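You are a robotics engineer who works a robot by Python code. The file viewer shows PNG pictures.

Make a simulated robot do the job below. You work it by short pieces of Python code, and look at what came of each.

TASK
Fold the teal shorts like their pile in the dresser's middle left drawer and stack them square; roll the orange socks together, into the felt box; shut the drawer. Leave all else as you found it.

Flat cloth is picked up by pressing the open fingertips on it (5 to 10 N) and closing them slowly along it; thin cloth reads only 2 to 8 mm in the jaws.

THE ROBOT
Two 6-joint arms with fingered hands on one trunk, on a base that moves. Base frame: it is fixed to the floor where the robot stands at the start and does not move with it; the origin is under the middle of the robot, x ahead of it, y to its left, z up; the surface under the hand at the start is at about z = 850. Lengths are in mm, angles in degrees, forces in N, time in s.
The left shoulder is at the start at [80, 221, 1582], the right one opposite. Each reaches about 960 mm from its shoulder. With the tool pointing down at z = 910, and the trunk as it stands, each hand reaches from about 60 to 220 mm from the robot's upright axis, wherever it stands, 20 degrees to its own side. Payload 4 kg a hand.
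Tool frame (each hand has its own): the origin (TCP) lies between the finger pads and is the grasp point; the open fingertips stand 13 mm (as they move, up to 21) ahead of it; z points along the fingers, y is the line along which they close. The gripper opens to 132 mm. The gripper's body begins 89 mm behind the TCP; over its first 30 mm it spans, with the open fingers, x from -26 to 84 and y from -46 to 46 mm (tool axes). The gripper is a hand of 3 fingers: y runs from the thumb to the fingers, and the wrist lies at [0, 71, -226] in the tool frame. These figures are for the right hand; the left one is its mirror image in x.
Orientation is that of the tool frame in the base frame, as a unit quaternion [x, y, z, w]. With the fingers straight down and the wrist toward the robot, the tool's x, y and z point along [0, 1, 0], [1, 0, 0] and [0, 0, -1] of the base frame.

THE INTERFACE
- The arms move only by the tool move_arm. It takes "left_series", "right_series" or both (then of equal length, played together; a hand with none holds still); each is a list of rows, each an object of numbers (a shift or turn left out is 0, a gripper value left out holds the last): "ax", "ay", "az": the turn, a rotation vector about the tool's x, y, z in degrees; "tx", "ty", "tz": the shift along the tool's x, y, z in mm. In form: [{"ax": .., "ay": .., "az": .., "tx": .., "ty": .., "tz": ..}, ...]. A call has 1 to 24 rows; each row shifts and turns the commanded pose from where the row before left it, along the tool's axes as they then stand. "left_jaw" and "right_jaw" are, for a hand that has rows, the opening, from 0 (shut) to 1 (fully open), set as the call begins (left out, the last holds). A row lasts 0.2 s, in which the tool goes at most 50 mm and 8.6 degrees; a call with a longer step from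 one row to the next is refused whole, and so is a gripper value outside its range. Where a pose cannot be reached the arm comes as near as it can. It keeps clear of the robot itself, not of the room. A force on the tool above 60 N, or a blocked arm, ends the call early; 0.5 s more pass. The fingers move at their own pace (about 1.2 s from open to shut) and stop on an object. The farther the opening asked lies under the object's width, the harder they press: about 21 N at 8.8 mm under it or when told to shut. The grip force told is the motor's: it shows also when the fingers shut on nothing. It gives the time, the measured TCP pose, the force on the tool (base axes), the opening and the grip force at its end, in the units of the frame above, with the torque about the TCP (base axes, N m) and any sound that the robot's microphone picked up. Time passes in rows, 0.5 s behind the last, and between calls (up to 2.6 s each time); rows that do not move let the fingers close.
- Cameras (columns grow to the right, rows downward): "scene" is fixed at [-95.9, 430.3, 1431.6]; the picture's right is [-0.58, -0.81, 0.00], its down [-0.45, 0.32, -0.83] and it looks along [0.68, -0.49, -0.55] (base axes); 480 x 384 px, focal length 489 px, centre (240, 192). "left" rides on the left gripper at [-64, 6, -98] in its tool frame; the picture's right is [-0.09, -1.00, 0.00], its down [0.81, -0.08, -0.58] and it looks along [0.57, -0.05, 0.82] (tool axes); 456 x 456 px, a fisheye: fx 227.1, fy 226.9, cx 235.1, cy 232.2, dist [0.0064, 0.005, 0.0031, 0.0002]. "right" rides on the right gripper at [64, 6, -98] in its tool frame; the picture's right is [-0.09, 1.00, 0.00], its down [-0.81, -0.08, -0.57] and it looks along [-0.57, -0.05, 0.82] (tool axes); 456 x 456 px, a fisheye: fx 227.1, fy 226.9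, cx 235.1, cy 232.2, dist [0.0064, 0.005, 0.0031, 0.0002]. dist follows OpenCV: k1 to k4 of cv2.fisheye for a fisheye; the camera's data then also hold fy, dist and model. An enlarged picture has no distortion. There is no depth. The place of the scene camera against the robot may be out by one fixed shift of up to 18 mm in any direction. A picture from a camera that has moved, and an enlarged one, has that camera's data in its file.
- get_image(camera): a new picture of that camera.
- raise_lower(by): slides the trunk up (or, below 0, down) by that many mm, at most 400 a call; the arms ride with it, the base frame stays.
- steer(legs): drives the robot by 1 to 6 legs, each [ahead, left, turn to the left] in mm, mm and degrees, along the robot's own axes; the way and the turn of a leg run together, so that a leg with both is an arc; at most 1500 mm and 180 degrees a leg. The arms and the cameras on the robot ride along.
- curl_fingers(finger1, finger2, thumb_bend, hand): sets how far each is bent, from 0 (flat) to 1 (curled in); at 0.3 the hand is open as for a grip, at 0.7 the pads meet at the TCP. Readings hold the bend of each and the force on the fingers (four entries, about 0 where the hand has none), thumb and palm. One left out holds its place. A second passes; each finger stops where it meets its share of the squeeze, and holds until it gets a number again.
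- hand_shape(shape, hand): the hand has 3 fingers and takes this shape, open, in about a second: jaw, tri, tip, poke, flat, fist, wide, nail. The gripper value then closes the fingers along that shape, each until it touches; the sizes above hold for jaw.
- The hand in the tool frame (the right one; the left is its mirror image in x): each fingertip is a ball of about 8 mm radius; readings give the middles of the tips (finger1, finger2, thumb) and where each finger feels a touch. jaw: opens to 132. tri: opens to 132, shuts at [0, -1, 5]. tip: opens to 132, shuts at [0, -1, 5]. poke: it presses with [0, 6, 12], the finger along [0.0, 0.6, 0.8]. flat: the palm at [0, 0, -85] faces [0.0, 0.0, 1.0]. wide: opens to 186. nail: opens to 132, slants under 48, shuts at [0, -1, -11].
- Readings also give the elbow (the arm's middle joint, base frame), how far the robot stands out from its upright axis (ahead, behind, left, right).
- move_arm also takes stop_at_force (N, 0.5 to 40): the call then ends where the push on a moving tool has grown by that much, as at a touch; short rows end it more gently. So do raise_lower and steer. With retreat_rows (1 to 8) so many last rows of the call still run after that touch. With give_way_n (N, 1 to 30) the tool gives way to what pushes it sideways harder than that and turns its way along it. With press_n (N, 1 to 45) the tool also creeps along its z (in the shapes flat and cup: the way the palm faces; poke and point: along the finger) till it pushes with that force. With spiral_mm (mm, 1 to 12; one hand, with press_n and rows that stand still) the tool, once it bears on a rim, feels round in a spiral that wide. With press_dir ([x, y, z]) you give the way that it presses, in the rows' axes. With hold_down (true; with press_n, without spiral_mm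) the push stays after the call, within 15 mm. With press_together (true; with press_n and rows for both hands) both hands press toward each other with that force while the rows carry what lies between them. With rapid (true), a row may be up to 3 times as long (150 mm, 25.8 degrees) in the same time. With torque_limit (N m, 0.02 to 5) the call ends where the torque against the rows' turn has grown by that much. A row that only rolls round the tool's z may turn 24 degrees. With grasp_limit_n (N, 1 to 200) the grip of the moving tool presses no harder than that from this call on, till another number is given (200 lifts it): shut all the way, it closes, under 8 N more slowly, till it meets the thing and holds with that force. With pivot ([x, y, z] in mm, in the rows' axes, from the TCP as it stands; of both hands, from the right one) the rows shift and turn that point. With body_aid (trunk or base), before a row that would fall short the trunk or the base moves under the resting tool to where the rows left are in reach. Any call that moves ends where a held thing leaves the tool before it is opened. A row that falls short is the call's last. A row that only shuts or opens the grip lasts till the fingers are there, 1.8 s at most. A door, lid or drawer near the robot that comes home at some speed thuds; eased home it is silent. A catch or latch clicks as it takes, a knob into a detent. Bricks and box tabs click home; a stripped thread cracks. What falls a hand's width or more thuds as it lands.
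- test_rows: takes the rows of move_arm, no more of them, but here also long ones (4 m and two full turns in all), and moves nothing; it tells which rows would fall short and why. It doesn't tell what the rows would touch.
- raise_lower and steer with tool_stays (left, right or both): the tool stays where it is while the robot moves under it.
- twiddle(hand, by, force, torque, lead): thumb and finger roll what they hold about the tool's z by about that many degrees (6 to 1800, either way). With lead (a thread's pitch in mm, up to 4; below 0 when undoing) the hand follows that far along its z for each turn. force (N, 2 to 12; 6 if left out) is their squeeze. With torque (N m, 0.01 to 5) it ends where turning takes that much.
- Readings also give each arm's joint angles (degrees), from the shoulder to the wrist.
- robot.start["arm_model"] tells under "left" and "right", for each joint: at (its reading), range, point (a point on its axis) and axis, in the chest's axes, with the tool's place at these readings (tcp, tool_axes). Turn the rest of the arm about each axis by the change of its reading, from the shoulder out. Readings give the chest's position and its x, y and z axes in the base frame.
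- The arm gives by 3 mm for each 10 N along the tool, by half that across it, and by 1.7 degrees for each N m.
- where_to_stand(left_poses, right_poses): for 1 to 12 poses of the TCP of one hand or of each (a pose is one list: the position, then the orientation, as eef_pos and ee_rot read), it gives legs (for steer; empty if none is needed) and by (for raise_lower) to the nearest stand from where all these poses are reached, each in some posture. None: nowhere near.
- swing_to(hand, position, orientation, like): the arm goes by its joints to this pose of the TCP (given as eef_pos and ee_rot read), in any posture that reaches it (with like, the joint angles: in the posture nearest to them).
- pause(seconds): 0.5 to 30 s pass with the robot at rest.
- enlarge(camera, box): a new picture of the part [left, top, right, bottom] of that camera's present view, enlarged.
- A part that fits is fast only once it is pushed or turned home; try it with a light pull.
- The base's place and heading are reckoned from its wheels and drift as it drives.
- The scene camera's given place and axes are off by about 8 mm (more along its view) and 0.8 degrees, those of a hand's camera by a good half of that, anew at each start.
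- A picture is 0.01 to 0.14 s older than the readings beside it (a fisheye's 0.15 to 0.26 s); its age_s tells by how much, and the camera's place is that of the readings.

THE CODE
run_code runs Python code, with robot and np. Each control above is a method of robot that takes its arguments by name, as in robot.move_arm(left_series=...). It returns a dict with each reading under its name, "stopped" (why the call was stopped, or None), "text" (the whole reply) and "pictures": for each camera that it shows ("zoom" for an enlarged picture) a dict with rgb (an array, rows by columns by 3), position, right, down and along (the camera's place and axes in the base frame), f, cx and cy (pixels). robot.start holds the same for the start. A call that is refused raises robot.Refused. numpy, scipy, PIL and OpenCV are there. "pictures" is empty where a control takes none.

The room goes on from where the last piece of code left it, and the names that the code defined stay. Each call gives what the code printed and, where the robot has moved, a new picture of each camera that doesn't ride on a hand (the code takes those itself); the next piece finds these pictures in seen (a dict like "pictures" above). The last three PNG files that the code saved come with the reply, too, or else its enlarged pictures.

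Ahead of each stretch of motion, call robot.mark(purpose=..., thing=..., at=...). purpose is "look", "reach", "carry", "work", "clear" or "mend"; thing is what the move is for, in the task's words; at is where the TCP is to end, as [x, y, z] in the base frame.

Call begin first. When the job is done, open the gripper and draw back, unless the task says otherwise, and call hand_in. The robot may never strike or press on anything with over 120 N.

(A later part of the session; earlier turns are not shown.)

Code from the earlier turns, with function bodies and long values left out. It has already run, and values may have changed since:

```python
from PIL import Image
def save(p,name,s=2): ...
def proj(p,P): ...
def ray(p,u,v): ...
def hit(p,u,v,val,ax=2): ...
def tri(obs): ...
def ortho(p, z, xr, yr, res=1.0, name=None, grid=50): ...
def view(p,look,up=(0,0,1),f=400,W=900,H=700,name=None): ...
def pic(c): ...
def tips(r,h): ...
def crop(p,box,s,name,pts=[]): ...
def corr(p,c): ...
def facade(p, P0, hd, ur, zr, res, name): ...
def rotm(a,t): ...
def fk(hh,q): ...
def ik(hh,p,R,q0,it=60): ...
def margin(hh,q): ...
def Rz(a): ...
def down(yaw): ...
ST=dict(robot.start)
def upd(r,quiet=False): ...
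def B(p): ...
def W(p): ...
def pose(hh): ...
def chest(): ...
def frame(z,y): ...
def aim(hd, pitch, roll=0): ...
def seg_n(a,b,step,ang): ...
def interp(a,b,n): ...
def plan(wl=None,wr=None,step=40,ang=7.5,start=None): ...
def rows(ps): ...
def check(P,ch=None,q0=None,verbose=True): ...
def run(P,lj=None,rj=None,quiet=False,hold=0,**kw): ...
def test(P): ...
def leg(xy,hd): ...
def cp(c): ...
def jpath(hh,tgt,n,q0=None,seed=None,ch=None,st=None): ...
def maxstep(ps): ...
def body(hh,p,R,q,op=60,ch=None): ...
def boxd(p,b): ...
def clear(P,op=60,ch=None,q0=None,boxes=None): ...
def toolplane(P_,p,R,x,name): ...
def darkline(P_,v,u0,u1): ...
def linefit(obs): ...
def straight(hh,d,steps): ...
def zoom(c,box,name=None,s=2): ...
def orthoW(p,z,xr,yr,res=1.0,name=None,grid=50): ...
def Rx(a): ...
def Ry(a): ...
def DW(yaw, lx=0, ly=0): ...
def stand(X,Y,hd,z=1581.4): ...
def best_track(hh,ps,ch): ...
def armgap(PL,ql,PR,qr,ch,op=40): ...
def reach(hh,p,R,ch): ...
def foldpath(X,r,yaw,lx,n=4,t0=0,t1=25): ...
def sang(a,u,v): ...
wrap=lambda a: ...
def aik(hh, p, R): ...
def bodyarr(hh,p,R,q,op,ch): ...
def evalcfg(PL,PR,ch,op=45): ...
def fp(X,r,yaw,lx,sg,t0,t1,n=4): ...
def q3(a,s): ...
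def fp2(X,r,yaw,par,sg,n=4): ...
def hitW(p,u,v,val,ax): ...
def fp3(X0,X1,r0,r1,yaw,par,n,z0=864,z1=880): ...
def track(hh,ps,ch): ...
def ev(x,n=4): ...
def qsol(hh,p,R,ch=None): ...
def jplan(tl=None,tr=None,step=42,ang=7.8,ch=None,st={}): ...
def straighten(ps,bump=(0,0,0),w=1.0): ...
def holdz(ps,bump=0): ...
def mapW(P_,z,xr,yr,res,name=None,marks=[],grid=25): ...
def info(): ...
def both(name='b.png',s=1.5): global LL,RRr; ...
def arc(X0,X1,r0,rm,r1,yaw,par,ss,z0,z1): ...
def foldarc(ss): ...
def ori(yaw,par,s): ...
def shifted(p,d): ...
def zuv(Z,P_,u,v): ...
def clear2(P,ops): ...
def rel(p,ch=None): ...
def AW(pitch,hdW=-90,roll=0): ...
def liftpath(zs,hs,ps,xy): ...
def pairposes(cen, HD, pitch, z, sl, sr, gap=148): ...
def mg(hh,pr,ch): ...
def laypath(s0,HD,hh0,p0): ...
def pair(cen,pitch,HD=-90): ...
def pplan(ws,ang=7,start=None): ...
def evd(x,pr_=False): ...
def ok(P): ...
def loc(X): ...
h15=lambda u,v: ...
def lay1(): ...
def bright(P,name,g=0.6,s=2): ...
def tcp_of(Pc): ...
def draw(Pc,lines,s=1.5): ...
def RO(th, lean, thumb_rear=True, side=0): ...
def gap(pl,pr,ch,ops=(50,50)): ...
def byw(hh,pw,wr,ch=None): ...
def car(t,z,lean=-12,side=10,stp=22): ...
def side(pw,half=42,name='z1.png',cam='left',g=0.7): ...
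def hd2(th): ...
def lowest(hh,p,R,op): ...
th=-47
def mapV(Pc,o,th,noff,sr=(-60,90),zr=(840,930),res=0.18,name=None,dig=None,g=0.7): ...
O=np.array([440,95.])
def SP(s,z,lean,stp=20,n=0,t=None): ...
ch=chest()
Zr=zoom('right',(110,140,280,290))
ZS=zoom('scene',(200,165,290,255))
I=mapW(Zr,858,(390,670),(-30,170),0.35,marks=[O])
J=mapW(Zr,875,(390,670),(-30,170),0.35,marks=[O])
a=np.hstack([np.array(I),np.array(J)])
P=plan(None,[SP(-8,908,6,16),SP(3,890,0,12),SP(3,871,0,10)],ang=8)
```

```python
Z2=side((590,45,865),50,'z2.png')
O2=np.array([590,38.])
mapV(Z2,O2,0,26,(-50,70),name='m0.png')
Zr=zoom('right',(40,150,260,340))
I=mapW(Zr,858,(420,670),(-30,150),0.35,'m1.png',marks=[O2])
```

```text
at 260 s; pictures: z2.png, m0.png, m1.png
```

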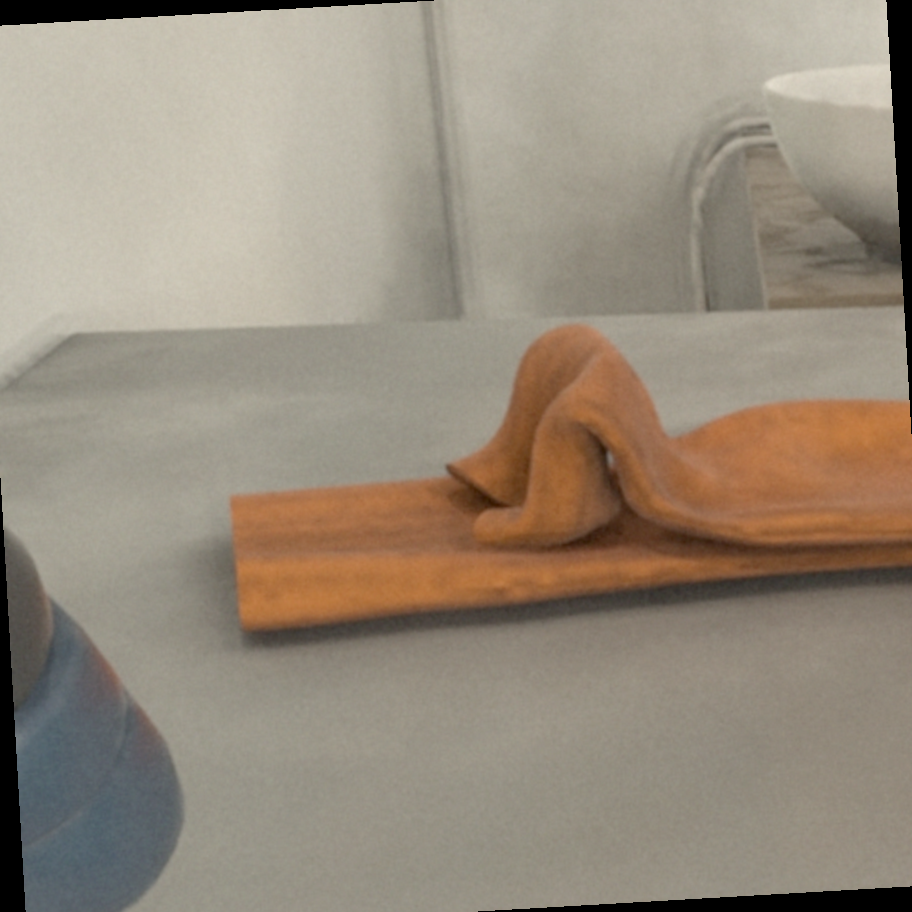

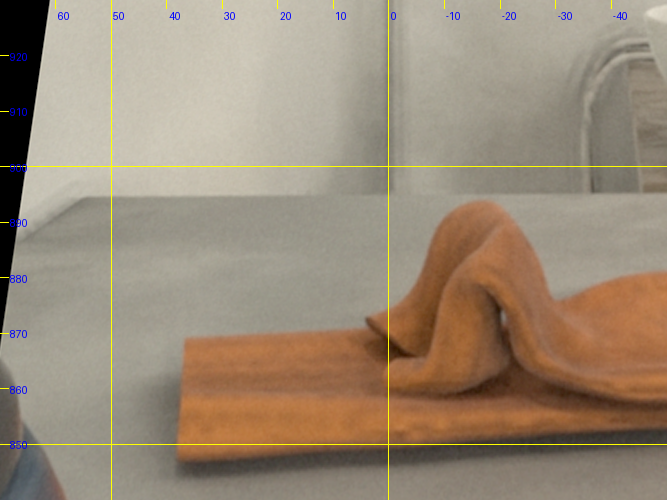

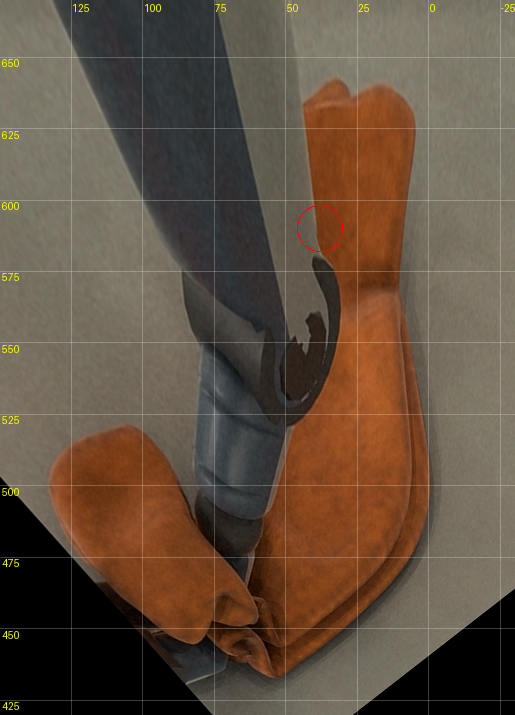

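```python
ch=chest(); cR=W(pose('right')[0])
for ll,sl in [(8,0),(0,0),(-10,0),(-10,-10),(8,-10)]:
    L=(B((587,42,868)),RO(8,ll,False,sl))
    print(ll,sl,round(mg('left',L,ch)[0]),[ (lr,sr,round(gap(L,(B(cR+[-20,10,15]),RO(th,lr,False,sr)),ch,(10,10)))) for lr,sr in [(0,0),(0,15),(0,30),(20,15),(20,30),(40,20)]])
for lr,sr in [(0,15),(0,30),(20,15),(20,30),(40,20)]: print(lr,sr,mg('right',(B(cR+[-20,10,15]),RO(th,lr,False,sr)),ch))
# hang and laying poses
for nm,p_,R_ in [('hang',(520,20,1060),RO(-47,0,False,-25)),('hang2',(520,20,1060),RO(-47,20,False,-25)),('hang3',(500,0,1060),RO(-60,20,False,-25))]+[('lay %d'%t,(520,-20,885),RO(t,58,False)) for t in (-47,-60,-75,-90)]:
    print(nm,mg('right',(B(p_),R_),ch))
```

```text
8 0 31 [(0, 0, -69), (0, 15, -35), (0, 30, 7), (20, 15, -22), (20, 30, 17), (40, 20, -4)]
0 0 29 [(0, 0, -52), (0, 15, -7), (0, 30, 33), (20, 15, -3), (20, 30, 36), (40, 20, 1)]
-10 0 26 [(0, 0, -34), (0, 15, 19), (0, 30, 63), (20, 15, 16), (20, 30, 60), (40, 20, 12)]
-10 -10 32 [(0, 0, -17), (0, 15, 33), (0, 30, 69), (20, 15, 31), (20, 30, 70), (40, 20, 22)]
8 -10 36 [(0, 0, -63), (0, 15, -22), (0, 30, 21), (20, 15, -11), (20, 30, 20), (40, 20, 1)]
0 15 (np.float64(31.588232833282746), array([ -37.1,   15. ,    0. ,   96.6,  -12.1,  -71.1, -140.4]))
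0 30 (np.float64(31.486436024350695), array([ -31.2,    9.9,    0. ,   99.6,    2. ,  -61.2, -140.5]))
20 15 (np.float64(44.82072930472691), array([ -43.9,    6. ,    0. ,  102.2,  -34.4,  -56.8, -124.9]))
20 30 (np.float64(42.362993522390866), array([ -38.8,    1.2,    0. ,  104.6,  -25.4,  -46. , -119. ]))
40 20 (np.float64(47.41903017955701), array([-50.1,  -0.7,   0. ,  99.6, -68.2, -47.5, -91.2]))
hang (np.float64(15.252794762857008), array([ -43.7,   54. ,    0. ,   57.8,  -41.7,  -90.4, -156.7]))
hang2 (np.float64(13.614250406112774), array([ -47.2,   40.7,    0. ,   77.4,  -50.6,  -78.5, -158.4]))
hang3 (np.float64(21.7828152895396), array([ -45.8,   43.5,    0. ,   72.1,  -57. ,  -85.4, -150.2]))
lay -47 (np.float64(56.237501450625146), array([ -42.8,   16.3,    0. ,   68.5, -107.8,  -42.1,  -73.2]))
lay -60 (np.float64(55.47649930996997), array([ -46.7,   23.8,    0. ,   57.5, -104.7,  -59.2,  -74.8]))
lay -75 (np.float64(31.394109629494665), array([ -49.3,   38. ,    0. ,   33.4, -102.6,  -78.2,  -69. ]))
lay -90 (np.float64(-27.19707470025773), array([-50. ,  50.8,   0. ,  12.1, -96.9, -93.9, -63.2]))
at 260 s; pictures: none, as the robot has not moved
```

```python
hold=(B(cR+[0,0,14]),RO(th,0,False,25))
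P=plan([(B((590,130,922)),RO(2,0,False,-12),36),(B((606,50,905)),RO(8,2,False,0),30),(B((600,44,882)),RO(8,2,False,0),14),(B((587,42,871)),RO(8,2,False,0),7)],[(B(cR+[0,0,12]),RO(th,0,False,15),36),hold,hold,hold])
check(P); clear(P,op=10)
if ok(P):
    robot.mark(purpose='mend',thing='orange socks',at=P['left'][-1][0].round().tolist())
    r=run(P,lj=4/132,rj=0,grasp_limit_n=200)
    Z2=zoom('left',(130,120,340,300)); bright(Z2,'z2.png',0.7); print(ST['left_fingertips'],ST['right_fingertips']); both('b.png')
```

```text
left rows 12 err 0.2 margin 24 jump 11 end q [  -8.6   26.3    0.    78.5  -37.9  -86.  -117.6] min|j6| 68
  right rows 12 err 0.0 margin 31 jump 3 end q [ -32.7   14.8    0.    94.4   -2.6  -63.3 -140.6] min|j6| 63
  left {'wall': (42, 7, 5), 'picture': (157, 4, 9), 'table': (7, 12, 0)}
  right {'wall': (199, 0, 6), 'picture': (277, 0, 9), 'table': (3, 0, 0)}
  arms (3, 12, 10, 8)
t 263.6 stopped None base [78.6, 405.4, -59.7] chest [79.5, 396.7, 1361.1]
  left W [588.5  41.2 871.4] F [5.8, 3.1, -1.2] open 6.0 grip 8.1 q [-8.7, 25.7, 0.0, 80.1, -38.0, -86.6, -117.8]
  right W [451.5  81.5 878.3] F [2.3, 3.5, -3.2] open 0.2 grip 20.9 q [-32.9, 14.0, 0.0, 95.5, -3.0, -63.9, -140.0]
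[[-12.1, 7.8, 4.6], [11.6, 7.8, 2.7], [0.6, -4.7, 1.1]] [[12.7, 2.4, 6.3], [-12.0, 3.7, 5.1], [0.2, -13.4, 4.7]]
at 264 s; pictures: scene, z2.png, b.png
```

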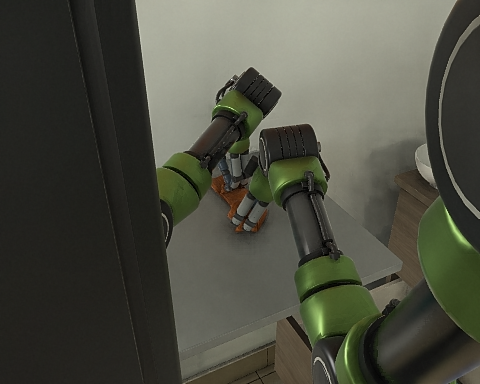

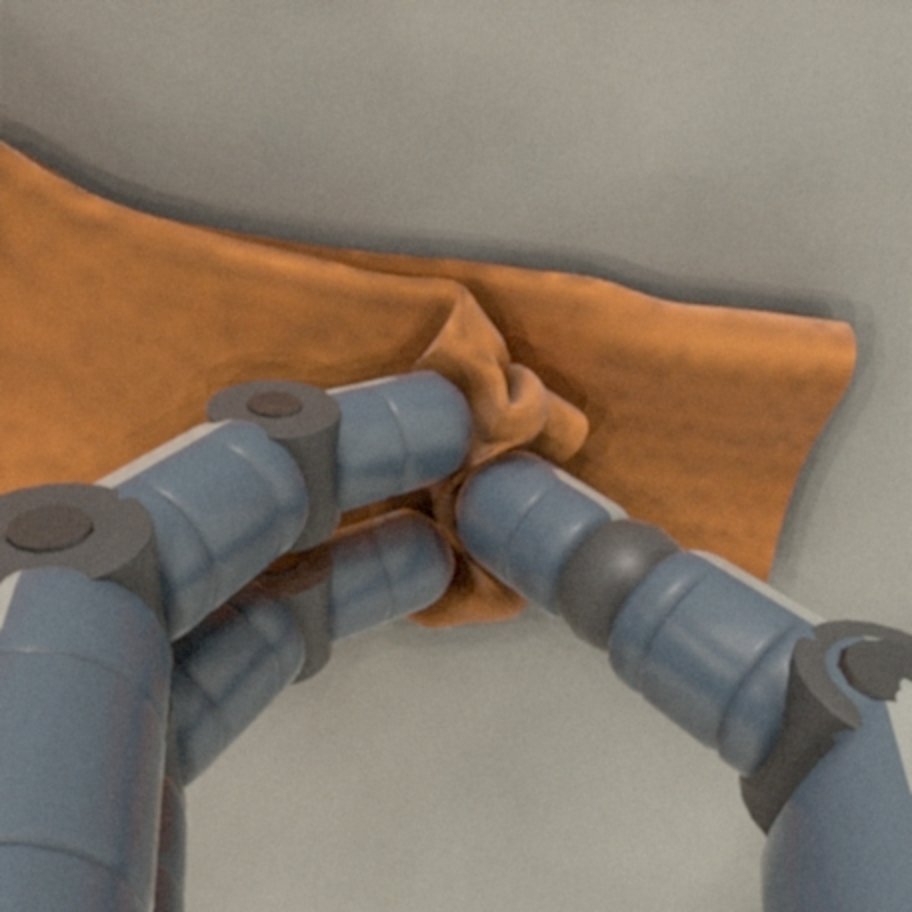

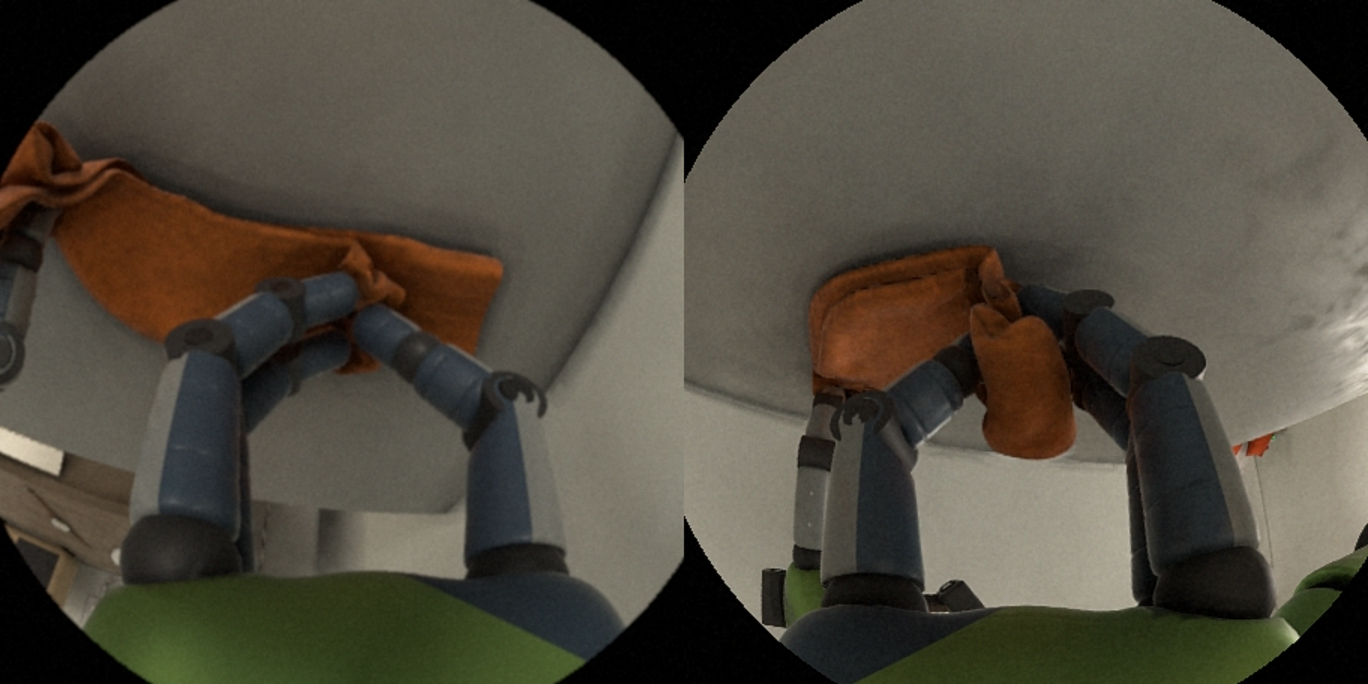

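```python
RLi=RO(8,-7,False,0)
P=plan([(B((584,41,869)),RLi,4)],None,ang=5)
if ok(P):
    robot.mark(purpose='mend',thing='orange socks',at=B((628,47,867)).round().tolist())
    r=run(P,quiet=True)
    v=RLi.T@B([*(5.5*hd2(8)),0]); pd=(RLi.T@np.array([0,0,-1.])).tolist()
    r=upd(robot.move_arm(left_series=[{'tx':0}]*2+[{'tx':v[0],'ty':v[1],'tz':v[2]}]*8,press_n=3.5,press_dir=pd))
    Z2=zoom('left',(100,120,340,300)); bright(Z2,'z2.png',0.7); both('b.png')
```

```text
t 267.2 stopped None base [78.6, 405.4, -59.7] chest [79.0, 397.1, 1361.2]
  left W [625.9  46.5 867.9] F [-0.1, 4.6, 4.7] open 1.4 grip 0.2 q [-1.8, 31.8, 0.0, 71.2, -28.1, -85.4, -122.6]
  right W [452.1  81.6 878.5] F [5.7, 2.4, -3.6] open 0.2 grip 20.8 q [-32.9, 14.0, 0.0, 95.4, -3.0, -63.7, -140.0]
at 267 s; pictures: scene, z2.png, b.png
```

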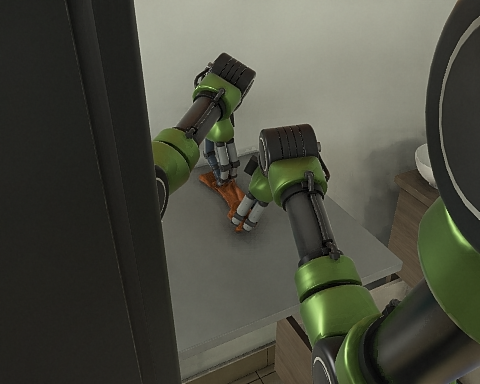

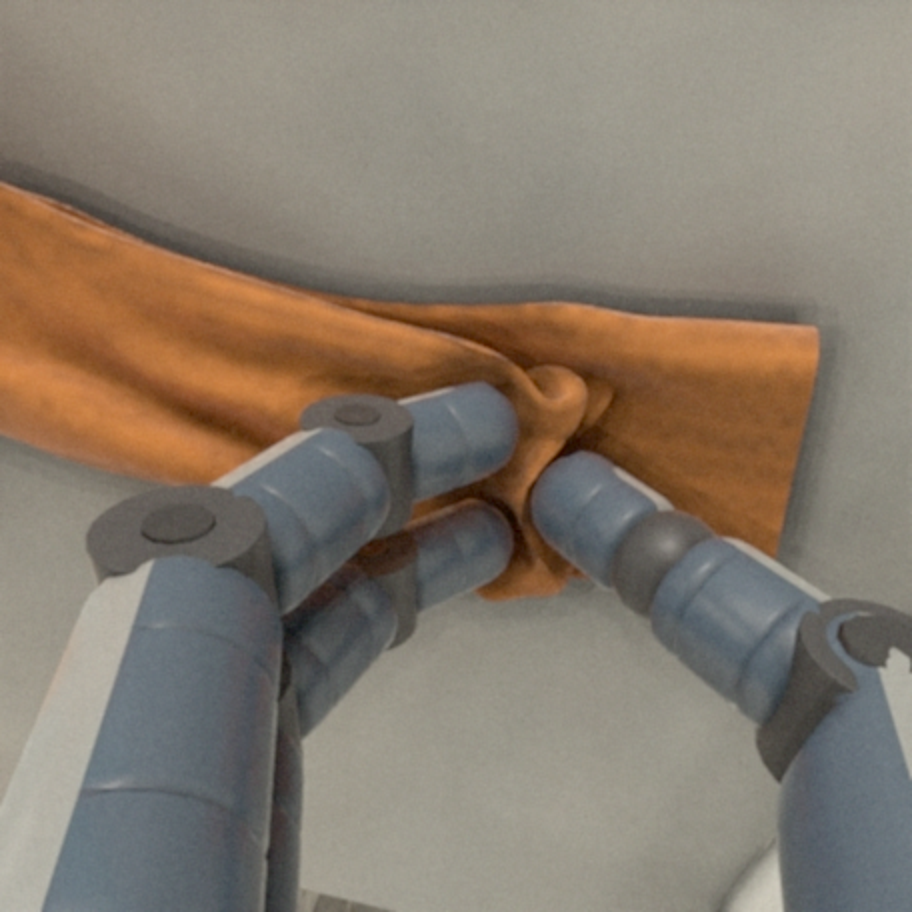

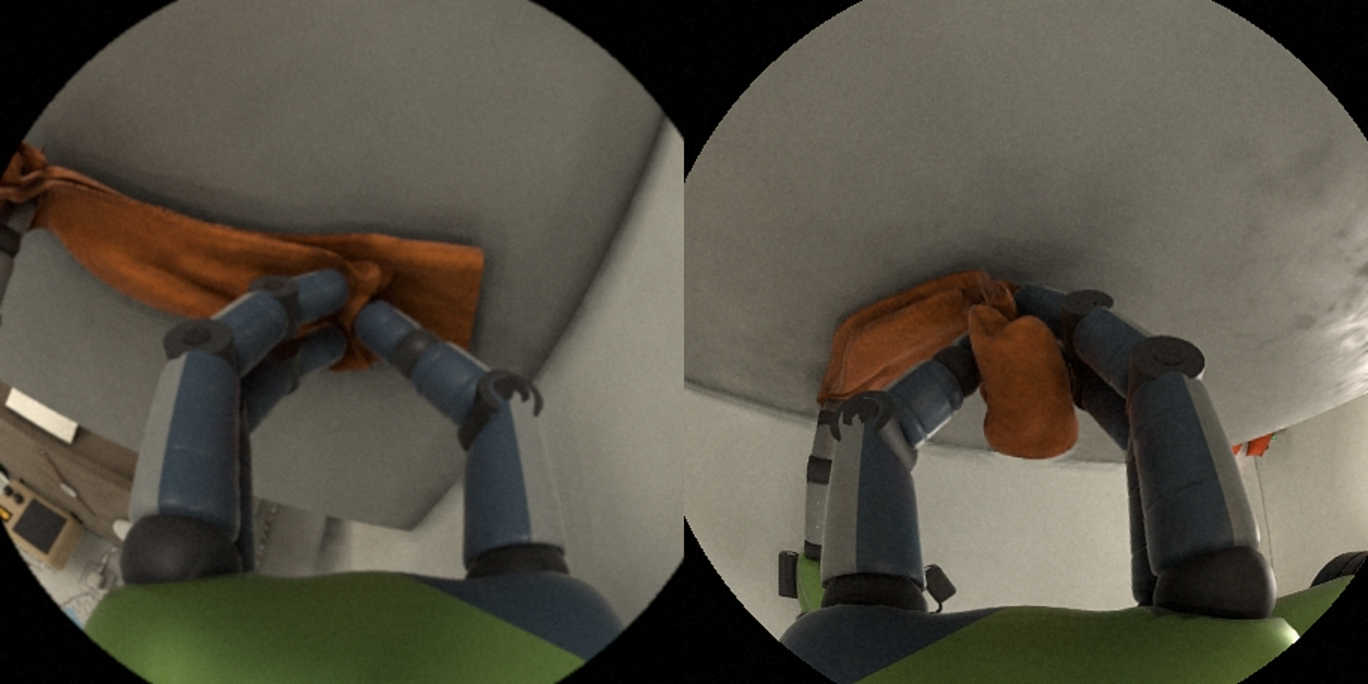

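```python
pr=pose('right'); VIEW=(B((560,240,902)),RO(-10,0,False,-30))
P=plan([(B((622,50,892)),RO(8,-4,False,-4),14),(B((600,140,925)),RO(2,0,False,-18),36),VIEW+(30,),VIEW],
       [pr+(36,),(B((462,74,900)),RO(th,0,False,14),36),(B((480,62,975)),RO(th,14,False,-2),30),(B((470,70,1080)),RO(th,38,False,-18),30)])
check(P); clear(P,op=60); print(len(P['left']))
if ok(P):
    robot.mark(purpose='work',thing='orange socks',at=P['right'][-1][0].round().tolist())
    r=run(P,lj=100/132,rj=0); both('b.png')
    ZS=zoom('scene',(170,60,330,240)); save(ZS,'z1.png',2)
    Z2=side((470,70,940),90,'z2.png')
```

```text
left rows 13 err 0.1 margin 18 jump 12 end q [  25.8   -7.8    0.   123.2   13.5  -68.8 -154.4] min|j6| 69
  right rows 13 err 0.0 margin 18 jump 6 end q [ -54.    23.5    0.   103.3  -58.4  -70.8 -154.3] min|j6| 63
  left {'wall': (2, 0, 5), 'picture': (143, 2, 9), 'table': (0, 0, 2)}
  right {'wall': (178, 9, 5), 'picture': (216, 13, 6), 'table': (10, 0, 0)}
  arms (59, 1, 11, 9)
14
t 270.3 stopped None base [78.6, 405.4, -59.7] chest [79.5, 398.6, 1361.1]
  left W [561.5 240.8 898.9] F [4.9, 2.9, -1.4] open 100.5 grip 0.0 q [25.8, -8.6, 0.0, 123.6, 13.3, -67.9, -154.4]
  right W [ 470.8   70.4 1080. ] F [3.9, 4.7, -1.3] open 0.2 grip 20.8 q [-54.3, 23.3, 0.0, 104.0, -58.2, -71.1, -155.2]
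at 271 s; pictures: scene, b.png, z1.png, z2.png
```

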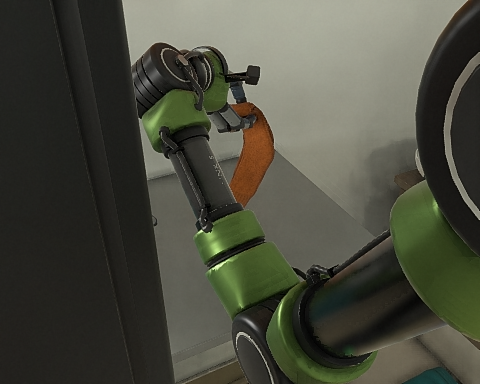

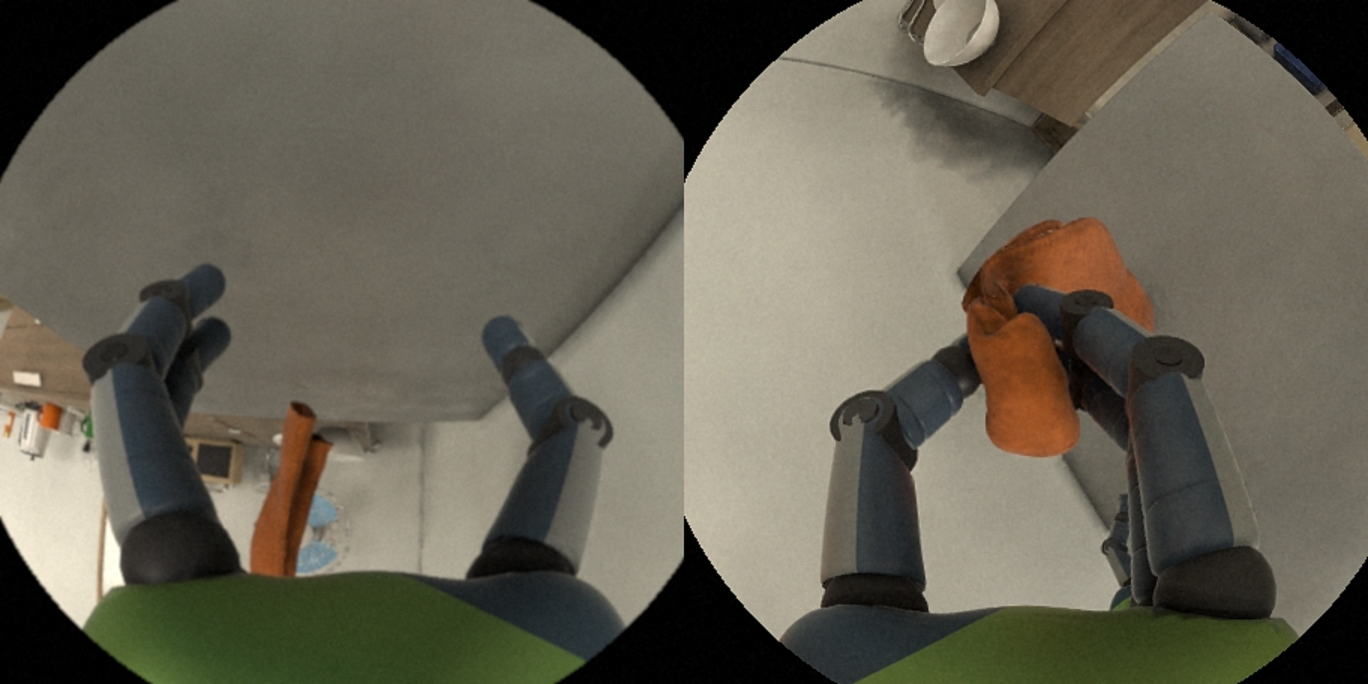

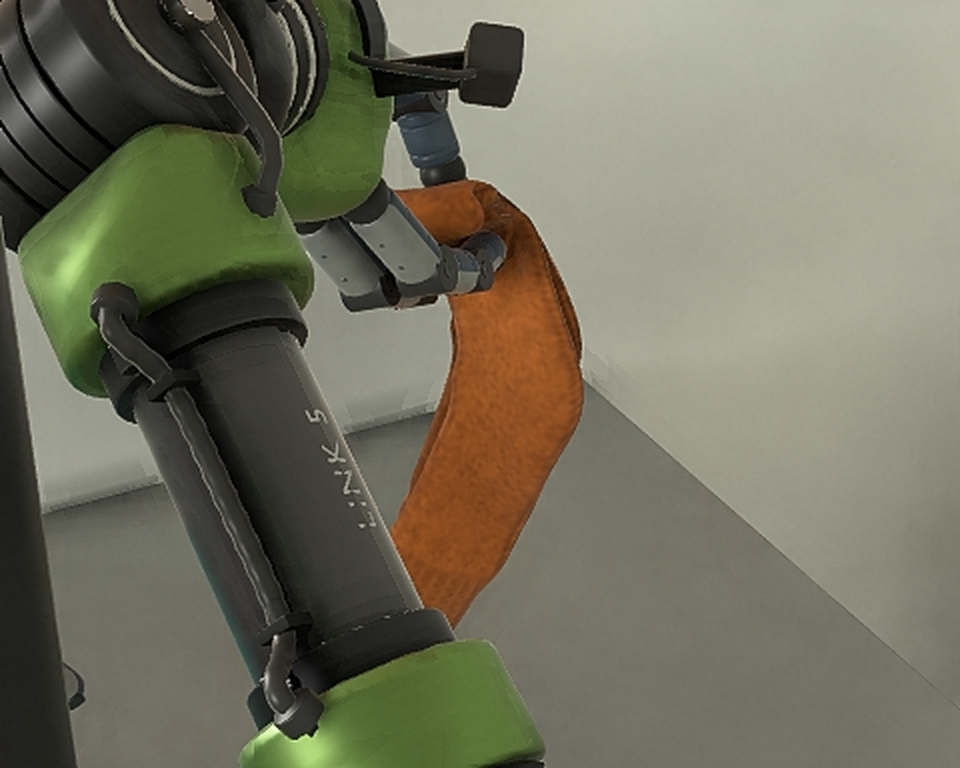

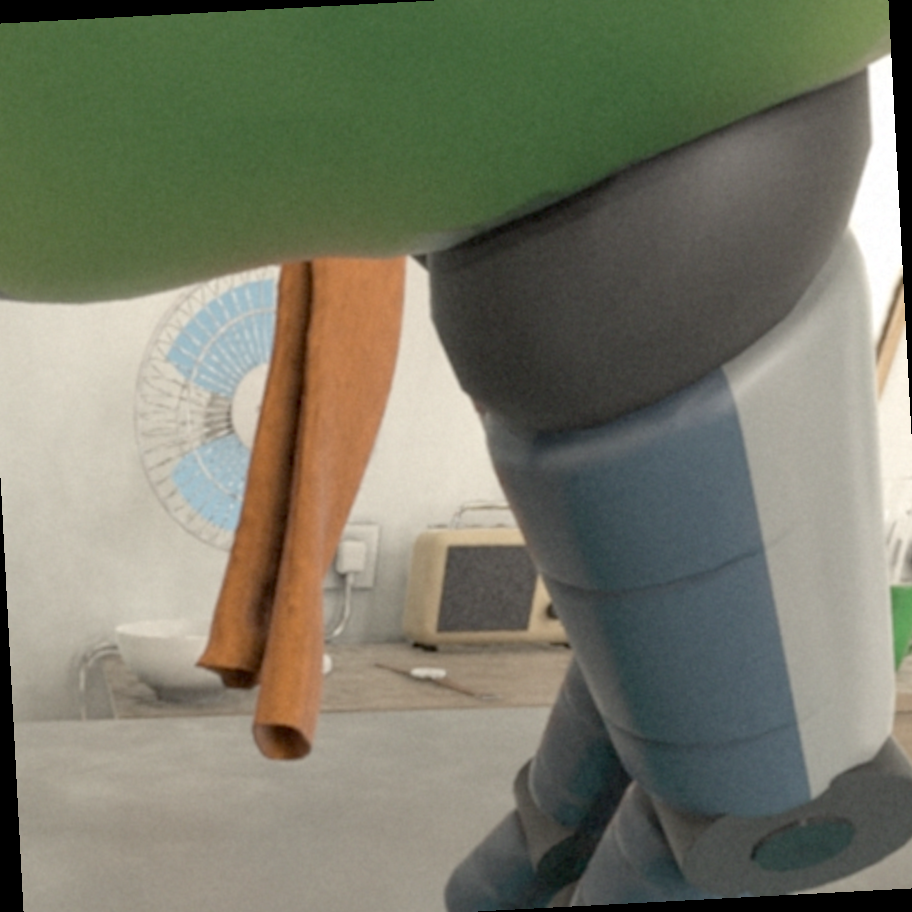

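```python
print([ (tuple(int(x) for x in hitW(LL,300/1.5,407/1.5,Y_,1))) for Y_ in (60,80,100,120,140)])
print([ (tuple(int(x) for x in hitW(LL,321/1.5,440/1.5,Y_,1))) for Y_ in (60,80,100,120,140)])
ZSs=shifted(ZS,(-15,-12,0))
for u,v in [(582,400),(500,572),(452,625),(395,535)]: print((u,v),[tuple(int(x) for x in hitW(ZSs,u/2,v/2,X_,0)) for X_ in (470,485,500)])
Z3=zoom('right',(170,130,340,300)); bright(Z3,'z3.png',0.7)
```

```text
[(494, 60, 881), (500, 80, 886), (505, 100, 891), (510, 120, 896), (516, 140, 902)]
[(516, 60, 910), (520, 80, 913), (523, 100, 916), (527, 120, 919), (531, 140, 923)]
(582, 400) [(470, 3, 990), (485, -5, 980), (500, -14, 970)]
(500, 572) [(470, 42, 913), (485, 34, 901), (500, 26, 889)]
(452, 625) [(470, 66, 892), (485, 58, 879), (500, 51, 867)]
(395, 535) [(470, 92, 948), (485, 85, 937), (500, 79, 926)]
at 273 s; pictures: z3.png
```

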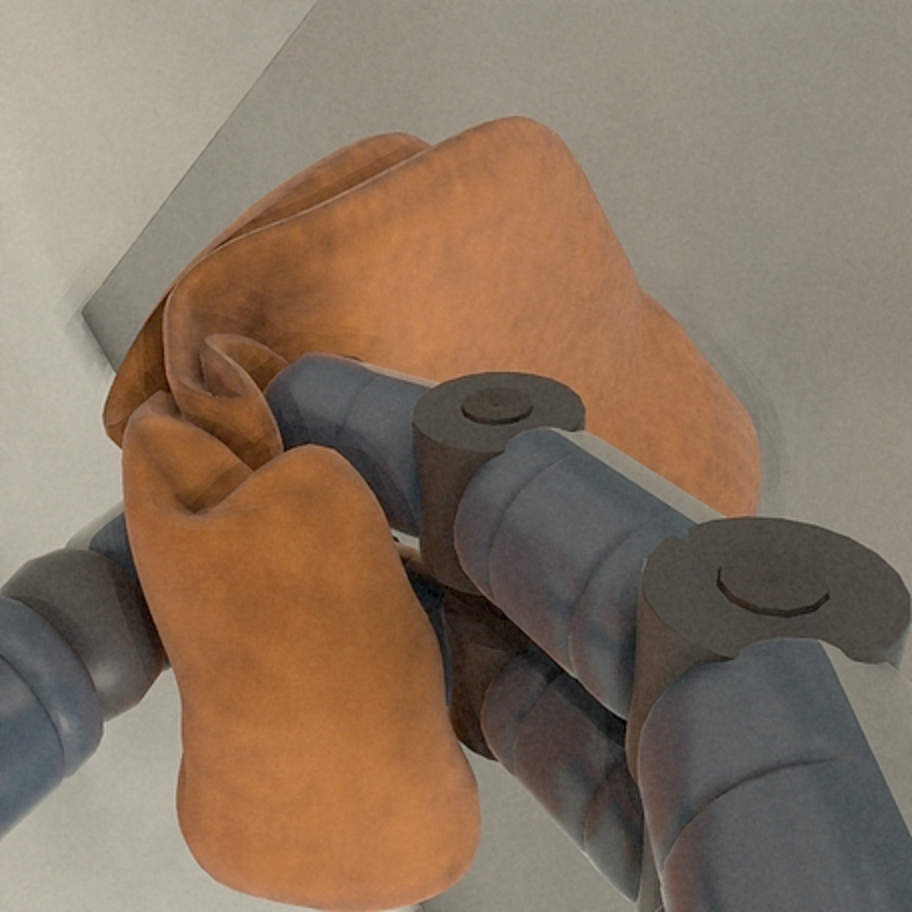

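```python
def HP(x,y,z,t,l,s,stp=26): return (B((x,y,z)),RO(t,l,False,s),stp)
P=plan(None,[HP(440,108,1078,-62,32,-18,22),HP(428,122,1068,-68,30,-18,12),HP(474,79,1034,-68,34,-17,20),HP(514,39,976,-62,42,-12,20)])
check(P); clear(P,op=10)
if ok(P):
    robot.mark(purpose='work',thing='orange socks',at=B((556,-8,886)).round().tolist())
    r=run(P,rj=0); both('b.png')
    ZS=zoom('scene',(180,110,320,250)); save(ZS,'z1.png',2)
    Z2=side((495,70,905),80,'z2.png')
```

```text
right rows 14 err 0.0 margin 18 jump 7 end q [ -52.3   28.4    0.    75.3  -75.9  -69.2 -120. ] min|j6| 69
  right {'wall': (158, 14, 6), 'picture': (198, 9, 9), 'table': (102, 14, 1)}
  arms (15, 11, 9, 9)
t 276.4 stopped None base [78.6, 405.4, -59.7] chest [79.8, 398.3, 1361.1]
  left W [561.5 240.8 898.8] F [5.0, 3.2, -0.9] open 100.5 grip 0.1 q [25.8, -8.7, 0.0, 123.7, 13.3, -67.9, -154.4]
  right W [514.2  39.  975.5] F [3.6, 4.9, -1.1] open 0.2 grip 21.1 q [-52.6, 27.9, 0.0, 76.3, -76.0, -69.8, -120.3]
at 276 s; pictures: scene, b.png, z1.png, z2.png
```

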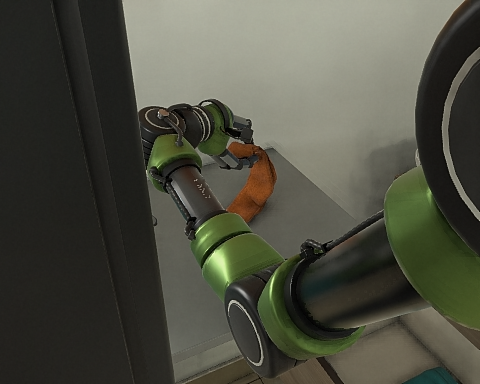

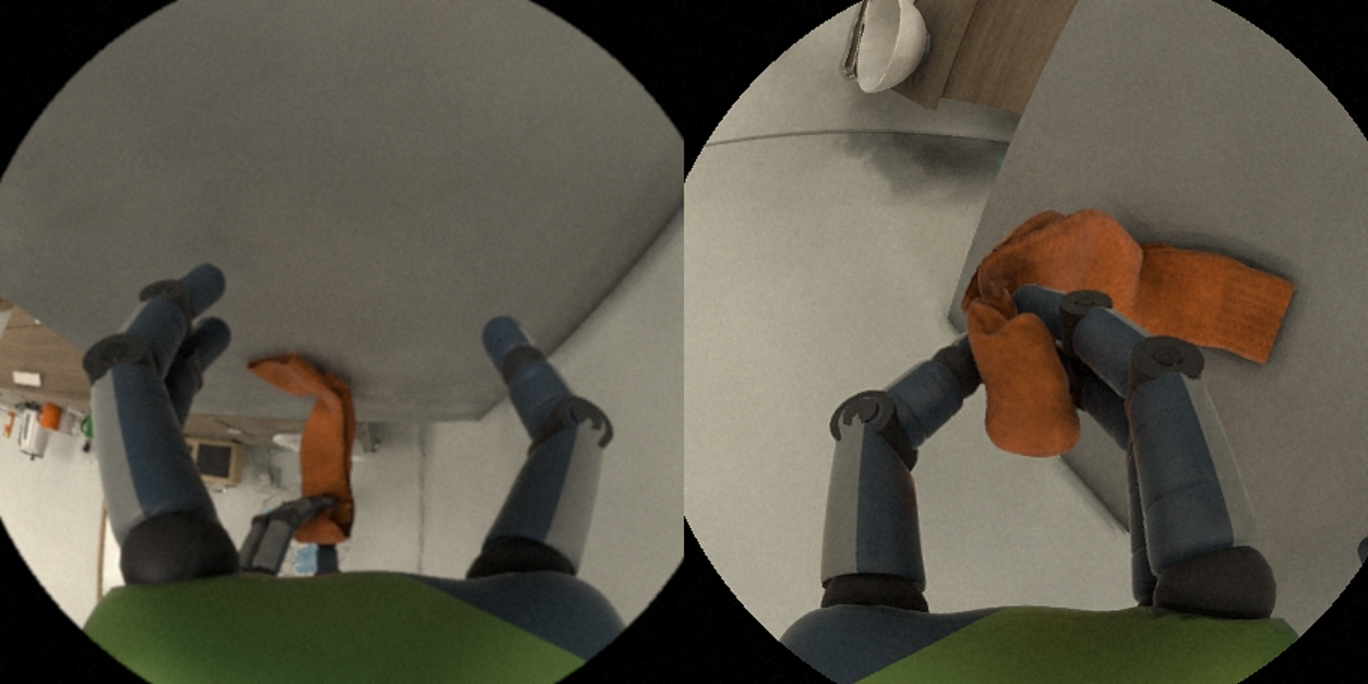

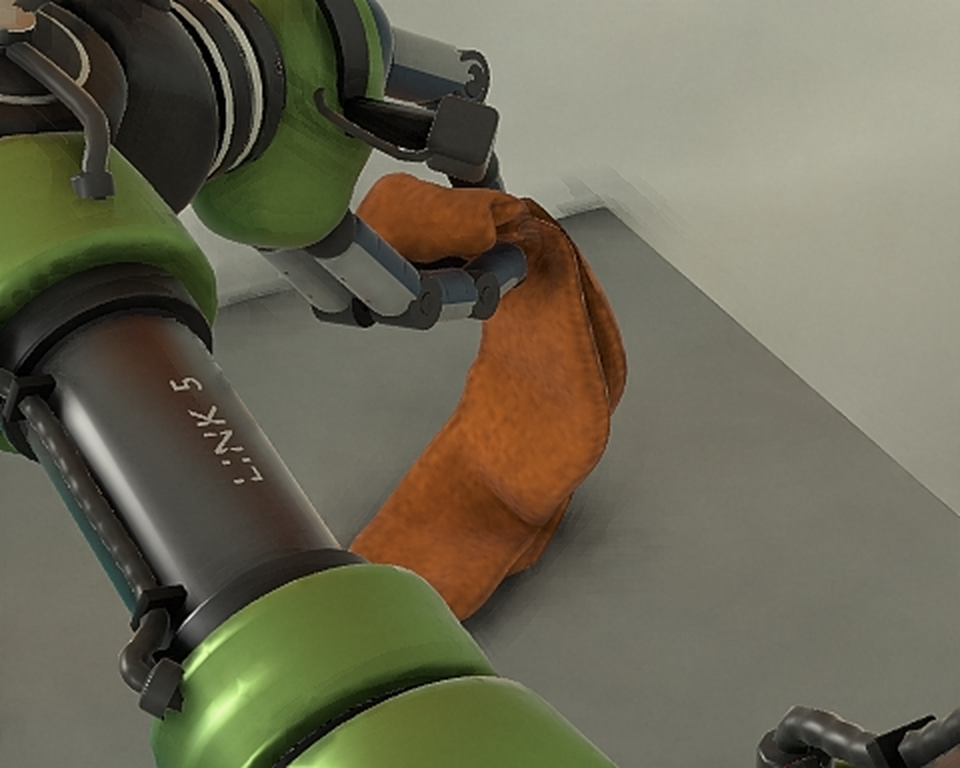

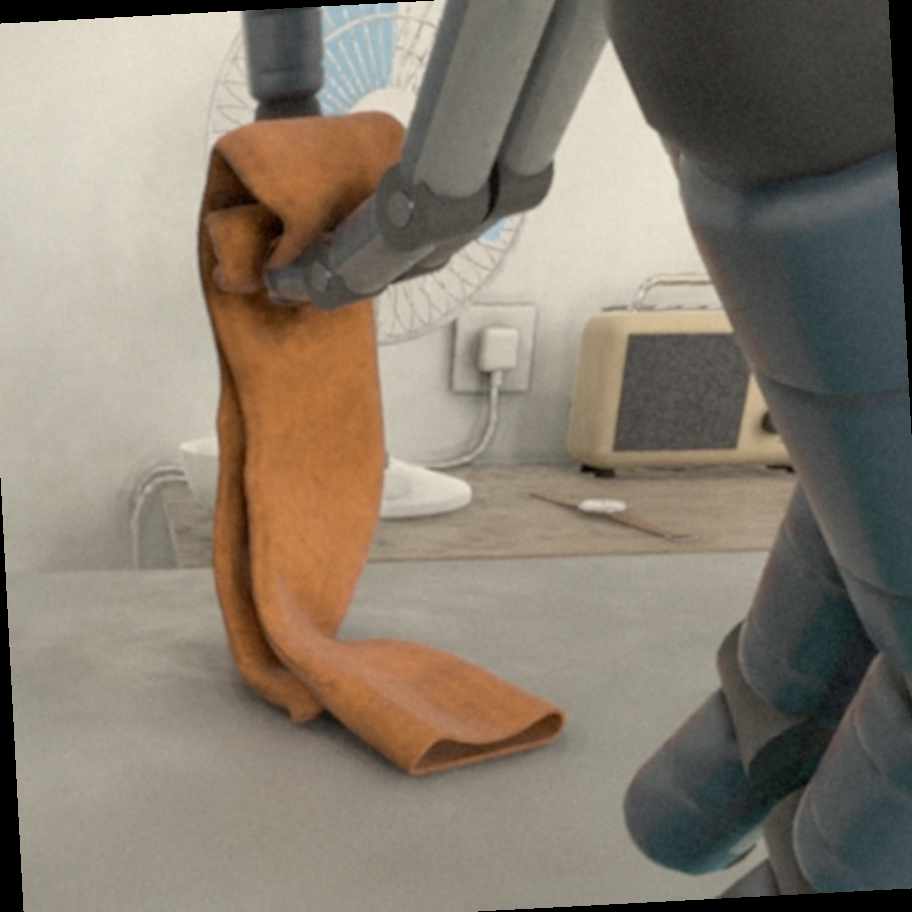

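```python
I=mapW(RRr,857,(400,600),(-60,170),0.35,'m1.png')
Z2=side((515,60,868),36,'z2.png')
Z3=zoom('right',(270,130,430,270)); bright(Z3,'z3.png',0.7)
```

```text
at 276 s; pictures: m1.png, z2.png, z3.png
```

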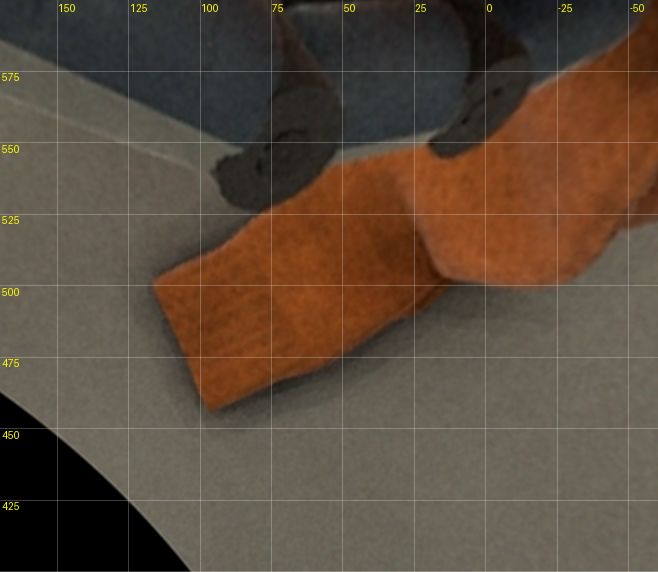

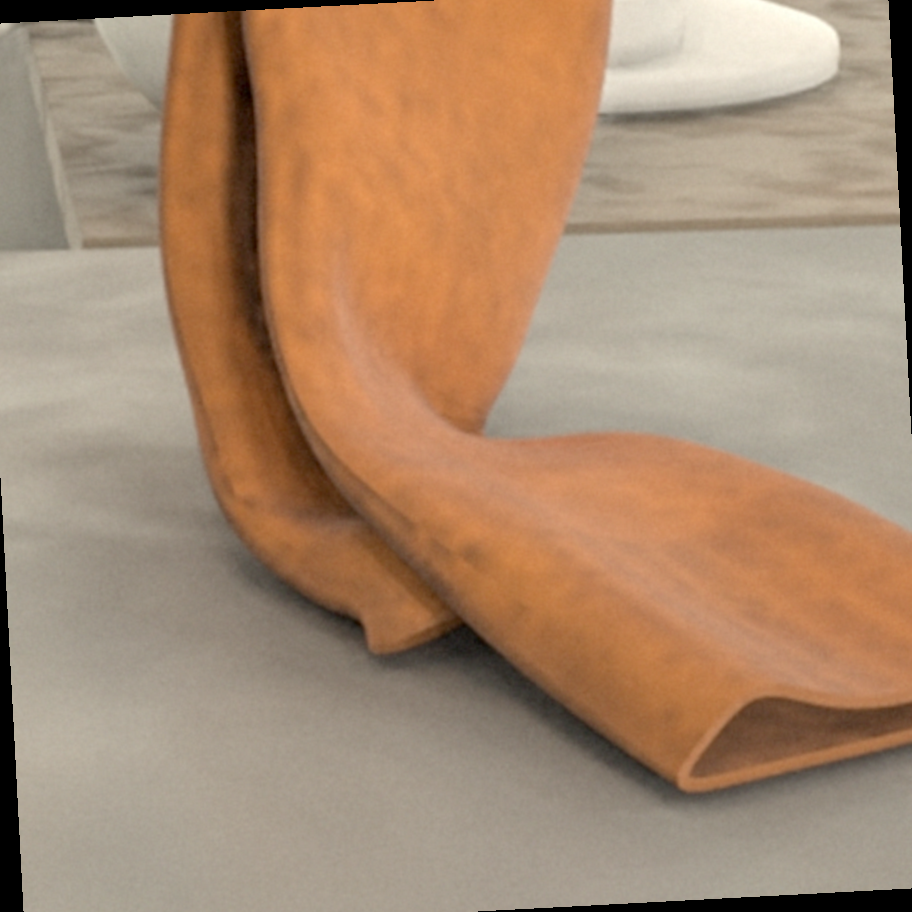

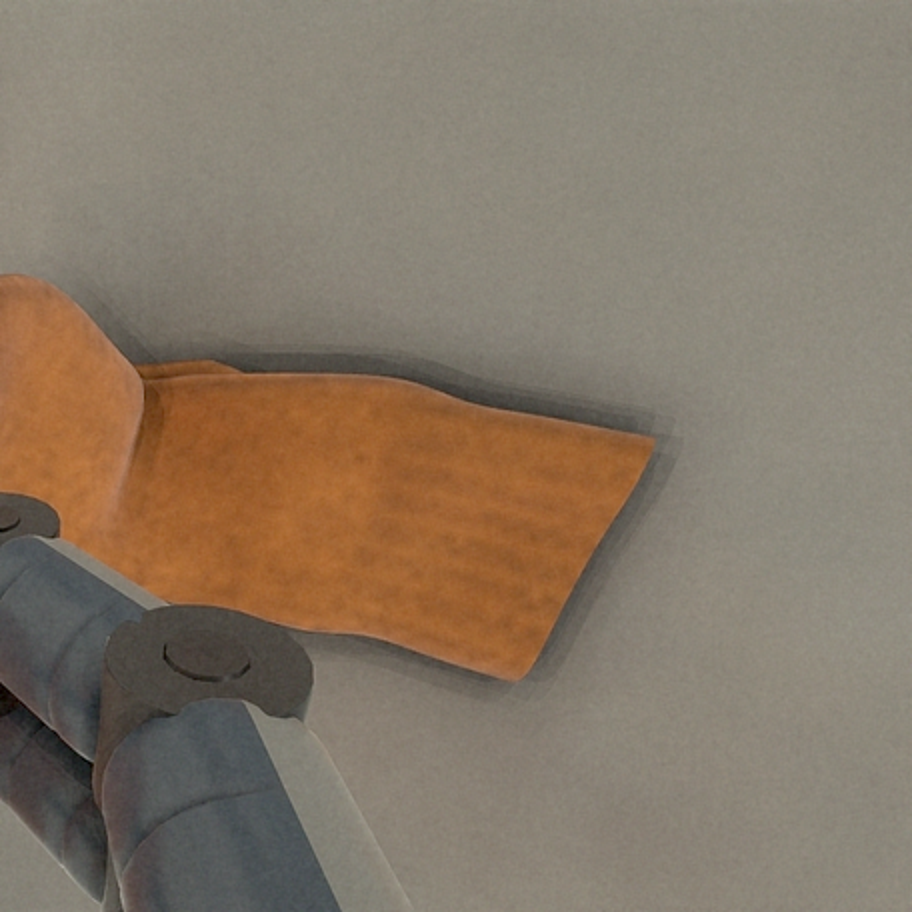

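```python
P=plan(None,[HP(532,6,930,-56,52,-5,18),HP(545,-22,899,-52,57,-1,14),HP(551,-35,887,-50,58,0,10)])
check(P); clear(P,op=10); print([round(lowest('right',*x,4)) for x in P['right']])
if ok(P):
    robot.mark(purpose='work',thing='orange socks',at=P['right'][-1][0].round().tolist())
    r=run(P,rj=0); both('b.png')
    ZS=zoom('scene',(200,140,320,250)); save(ZS,'z1.png',2)
    Z2=side((540,-10,875),45,'z2.png')
```

```text
right rows 10 err 0.0 margin 50 jump 7 end q [ -42.5   23.9    0.    57.7 -109.8  -45.7  -70. ] min|j6| 46
  right {'wall': (135, 10, 1), 'picture': (243, 0, 8), 'table': (13, 10, 3)}
  arms (26, 0, 9, 9)
[105, 93, 81, 68, 56, 48, 39, 31, 23, 17, 11]
t 279.1 stopped None base [78.6, 405.4, -59.7] chest [79.6, 398.2, 1361.1]
  left W [561.5 240.9 898.9] F [4.5, 3.4, -1.1] open 100.5 grip 0.0 q [25.9, -8.7, 0.0, 123.7, 13.4, -67.9, -154.4]
  right W [551.2 -35.7 887.7] F [3.4, 3.9, -1.0] open 0.2 grip 20.9 q [-42.6, 23.0, 0.0, 59.3, -109.9, -45.5, -70.3]
at 279 s; pictures: scene, b.png, z1.png, z2.png
```

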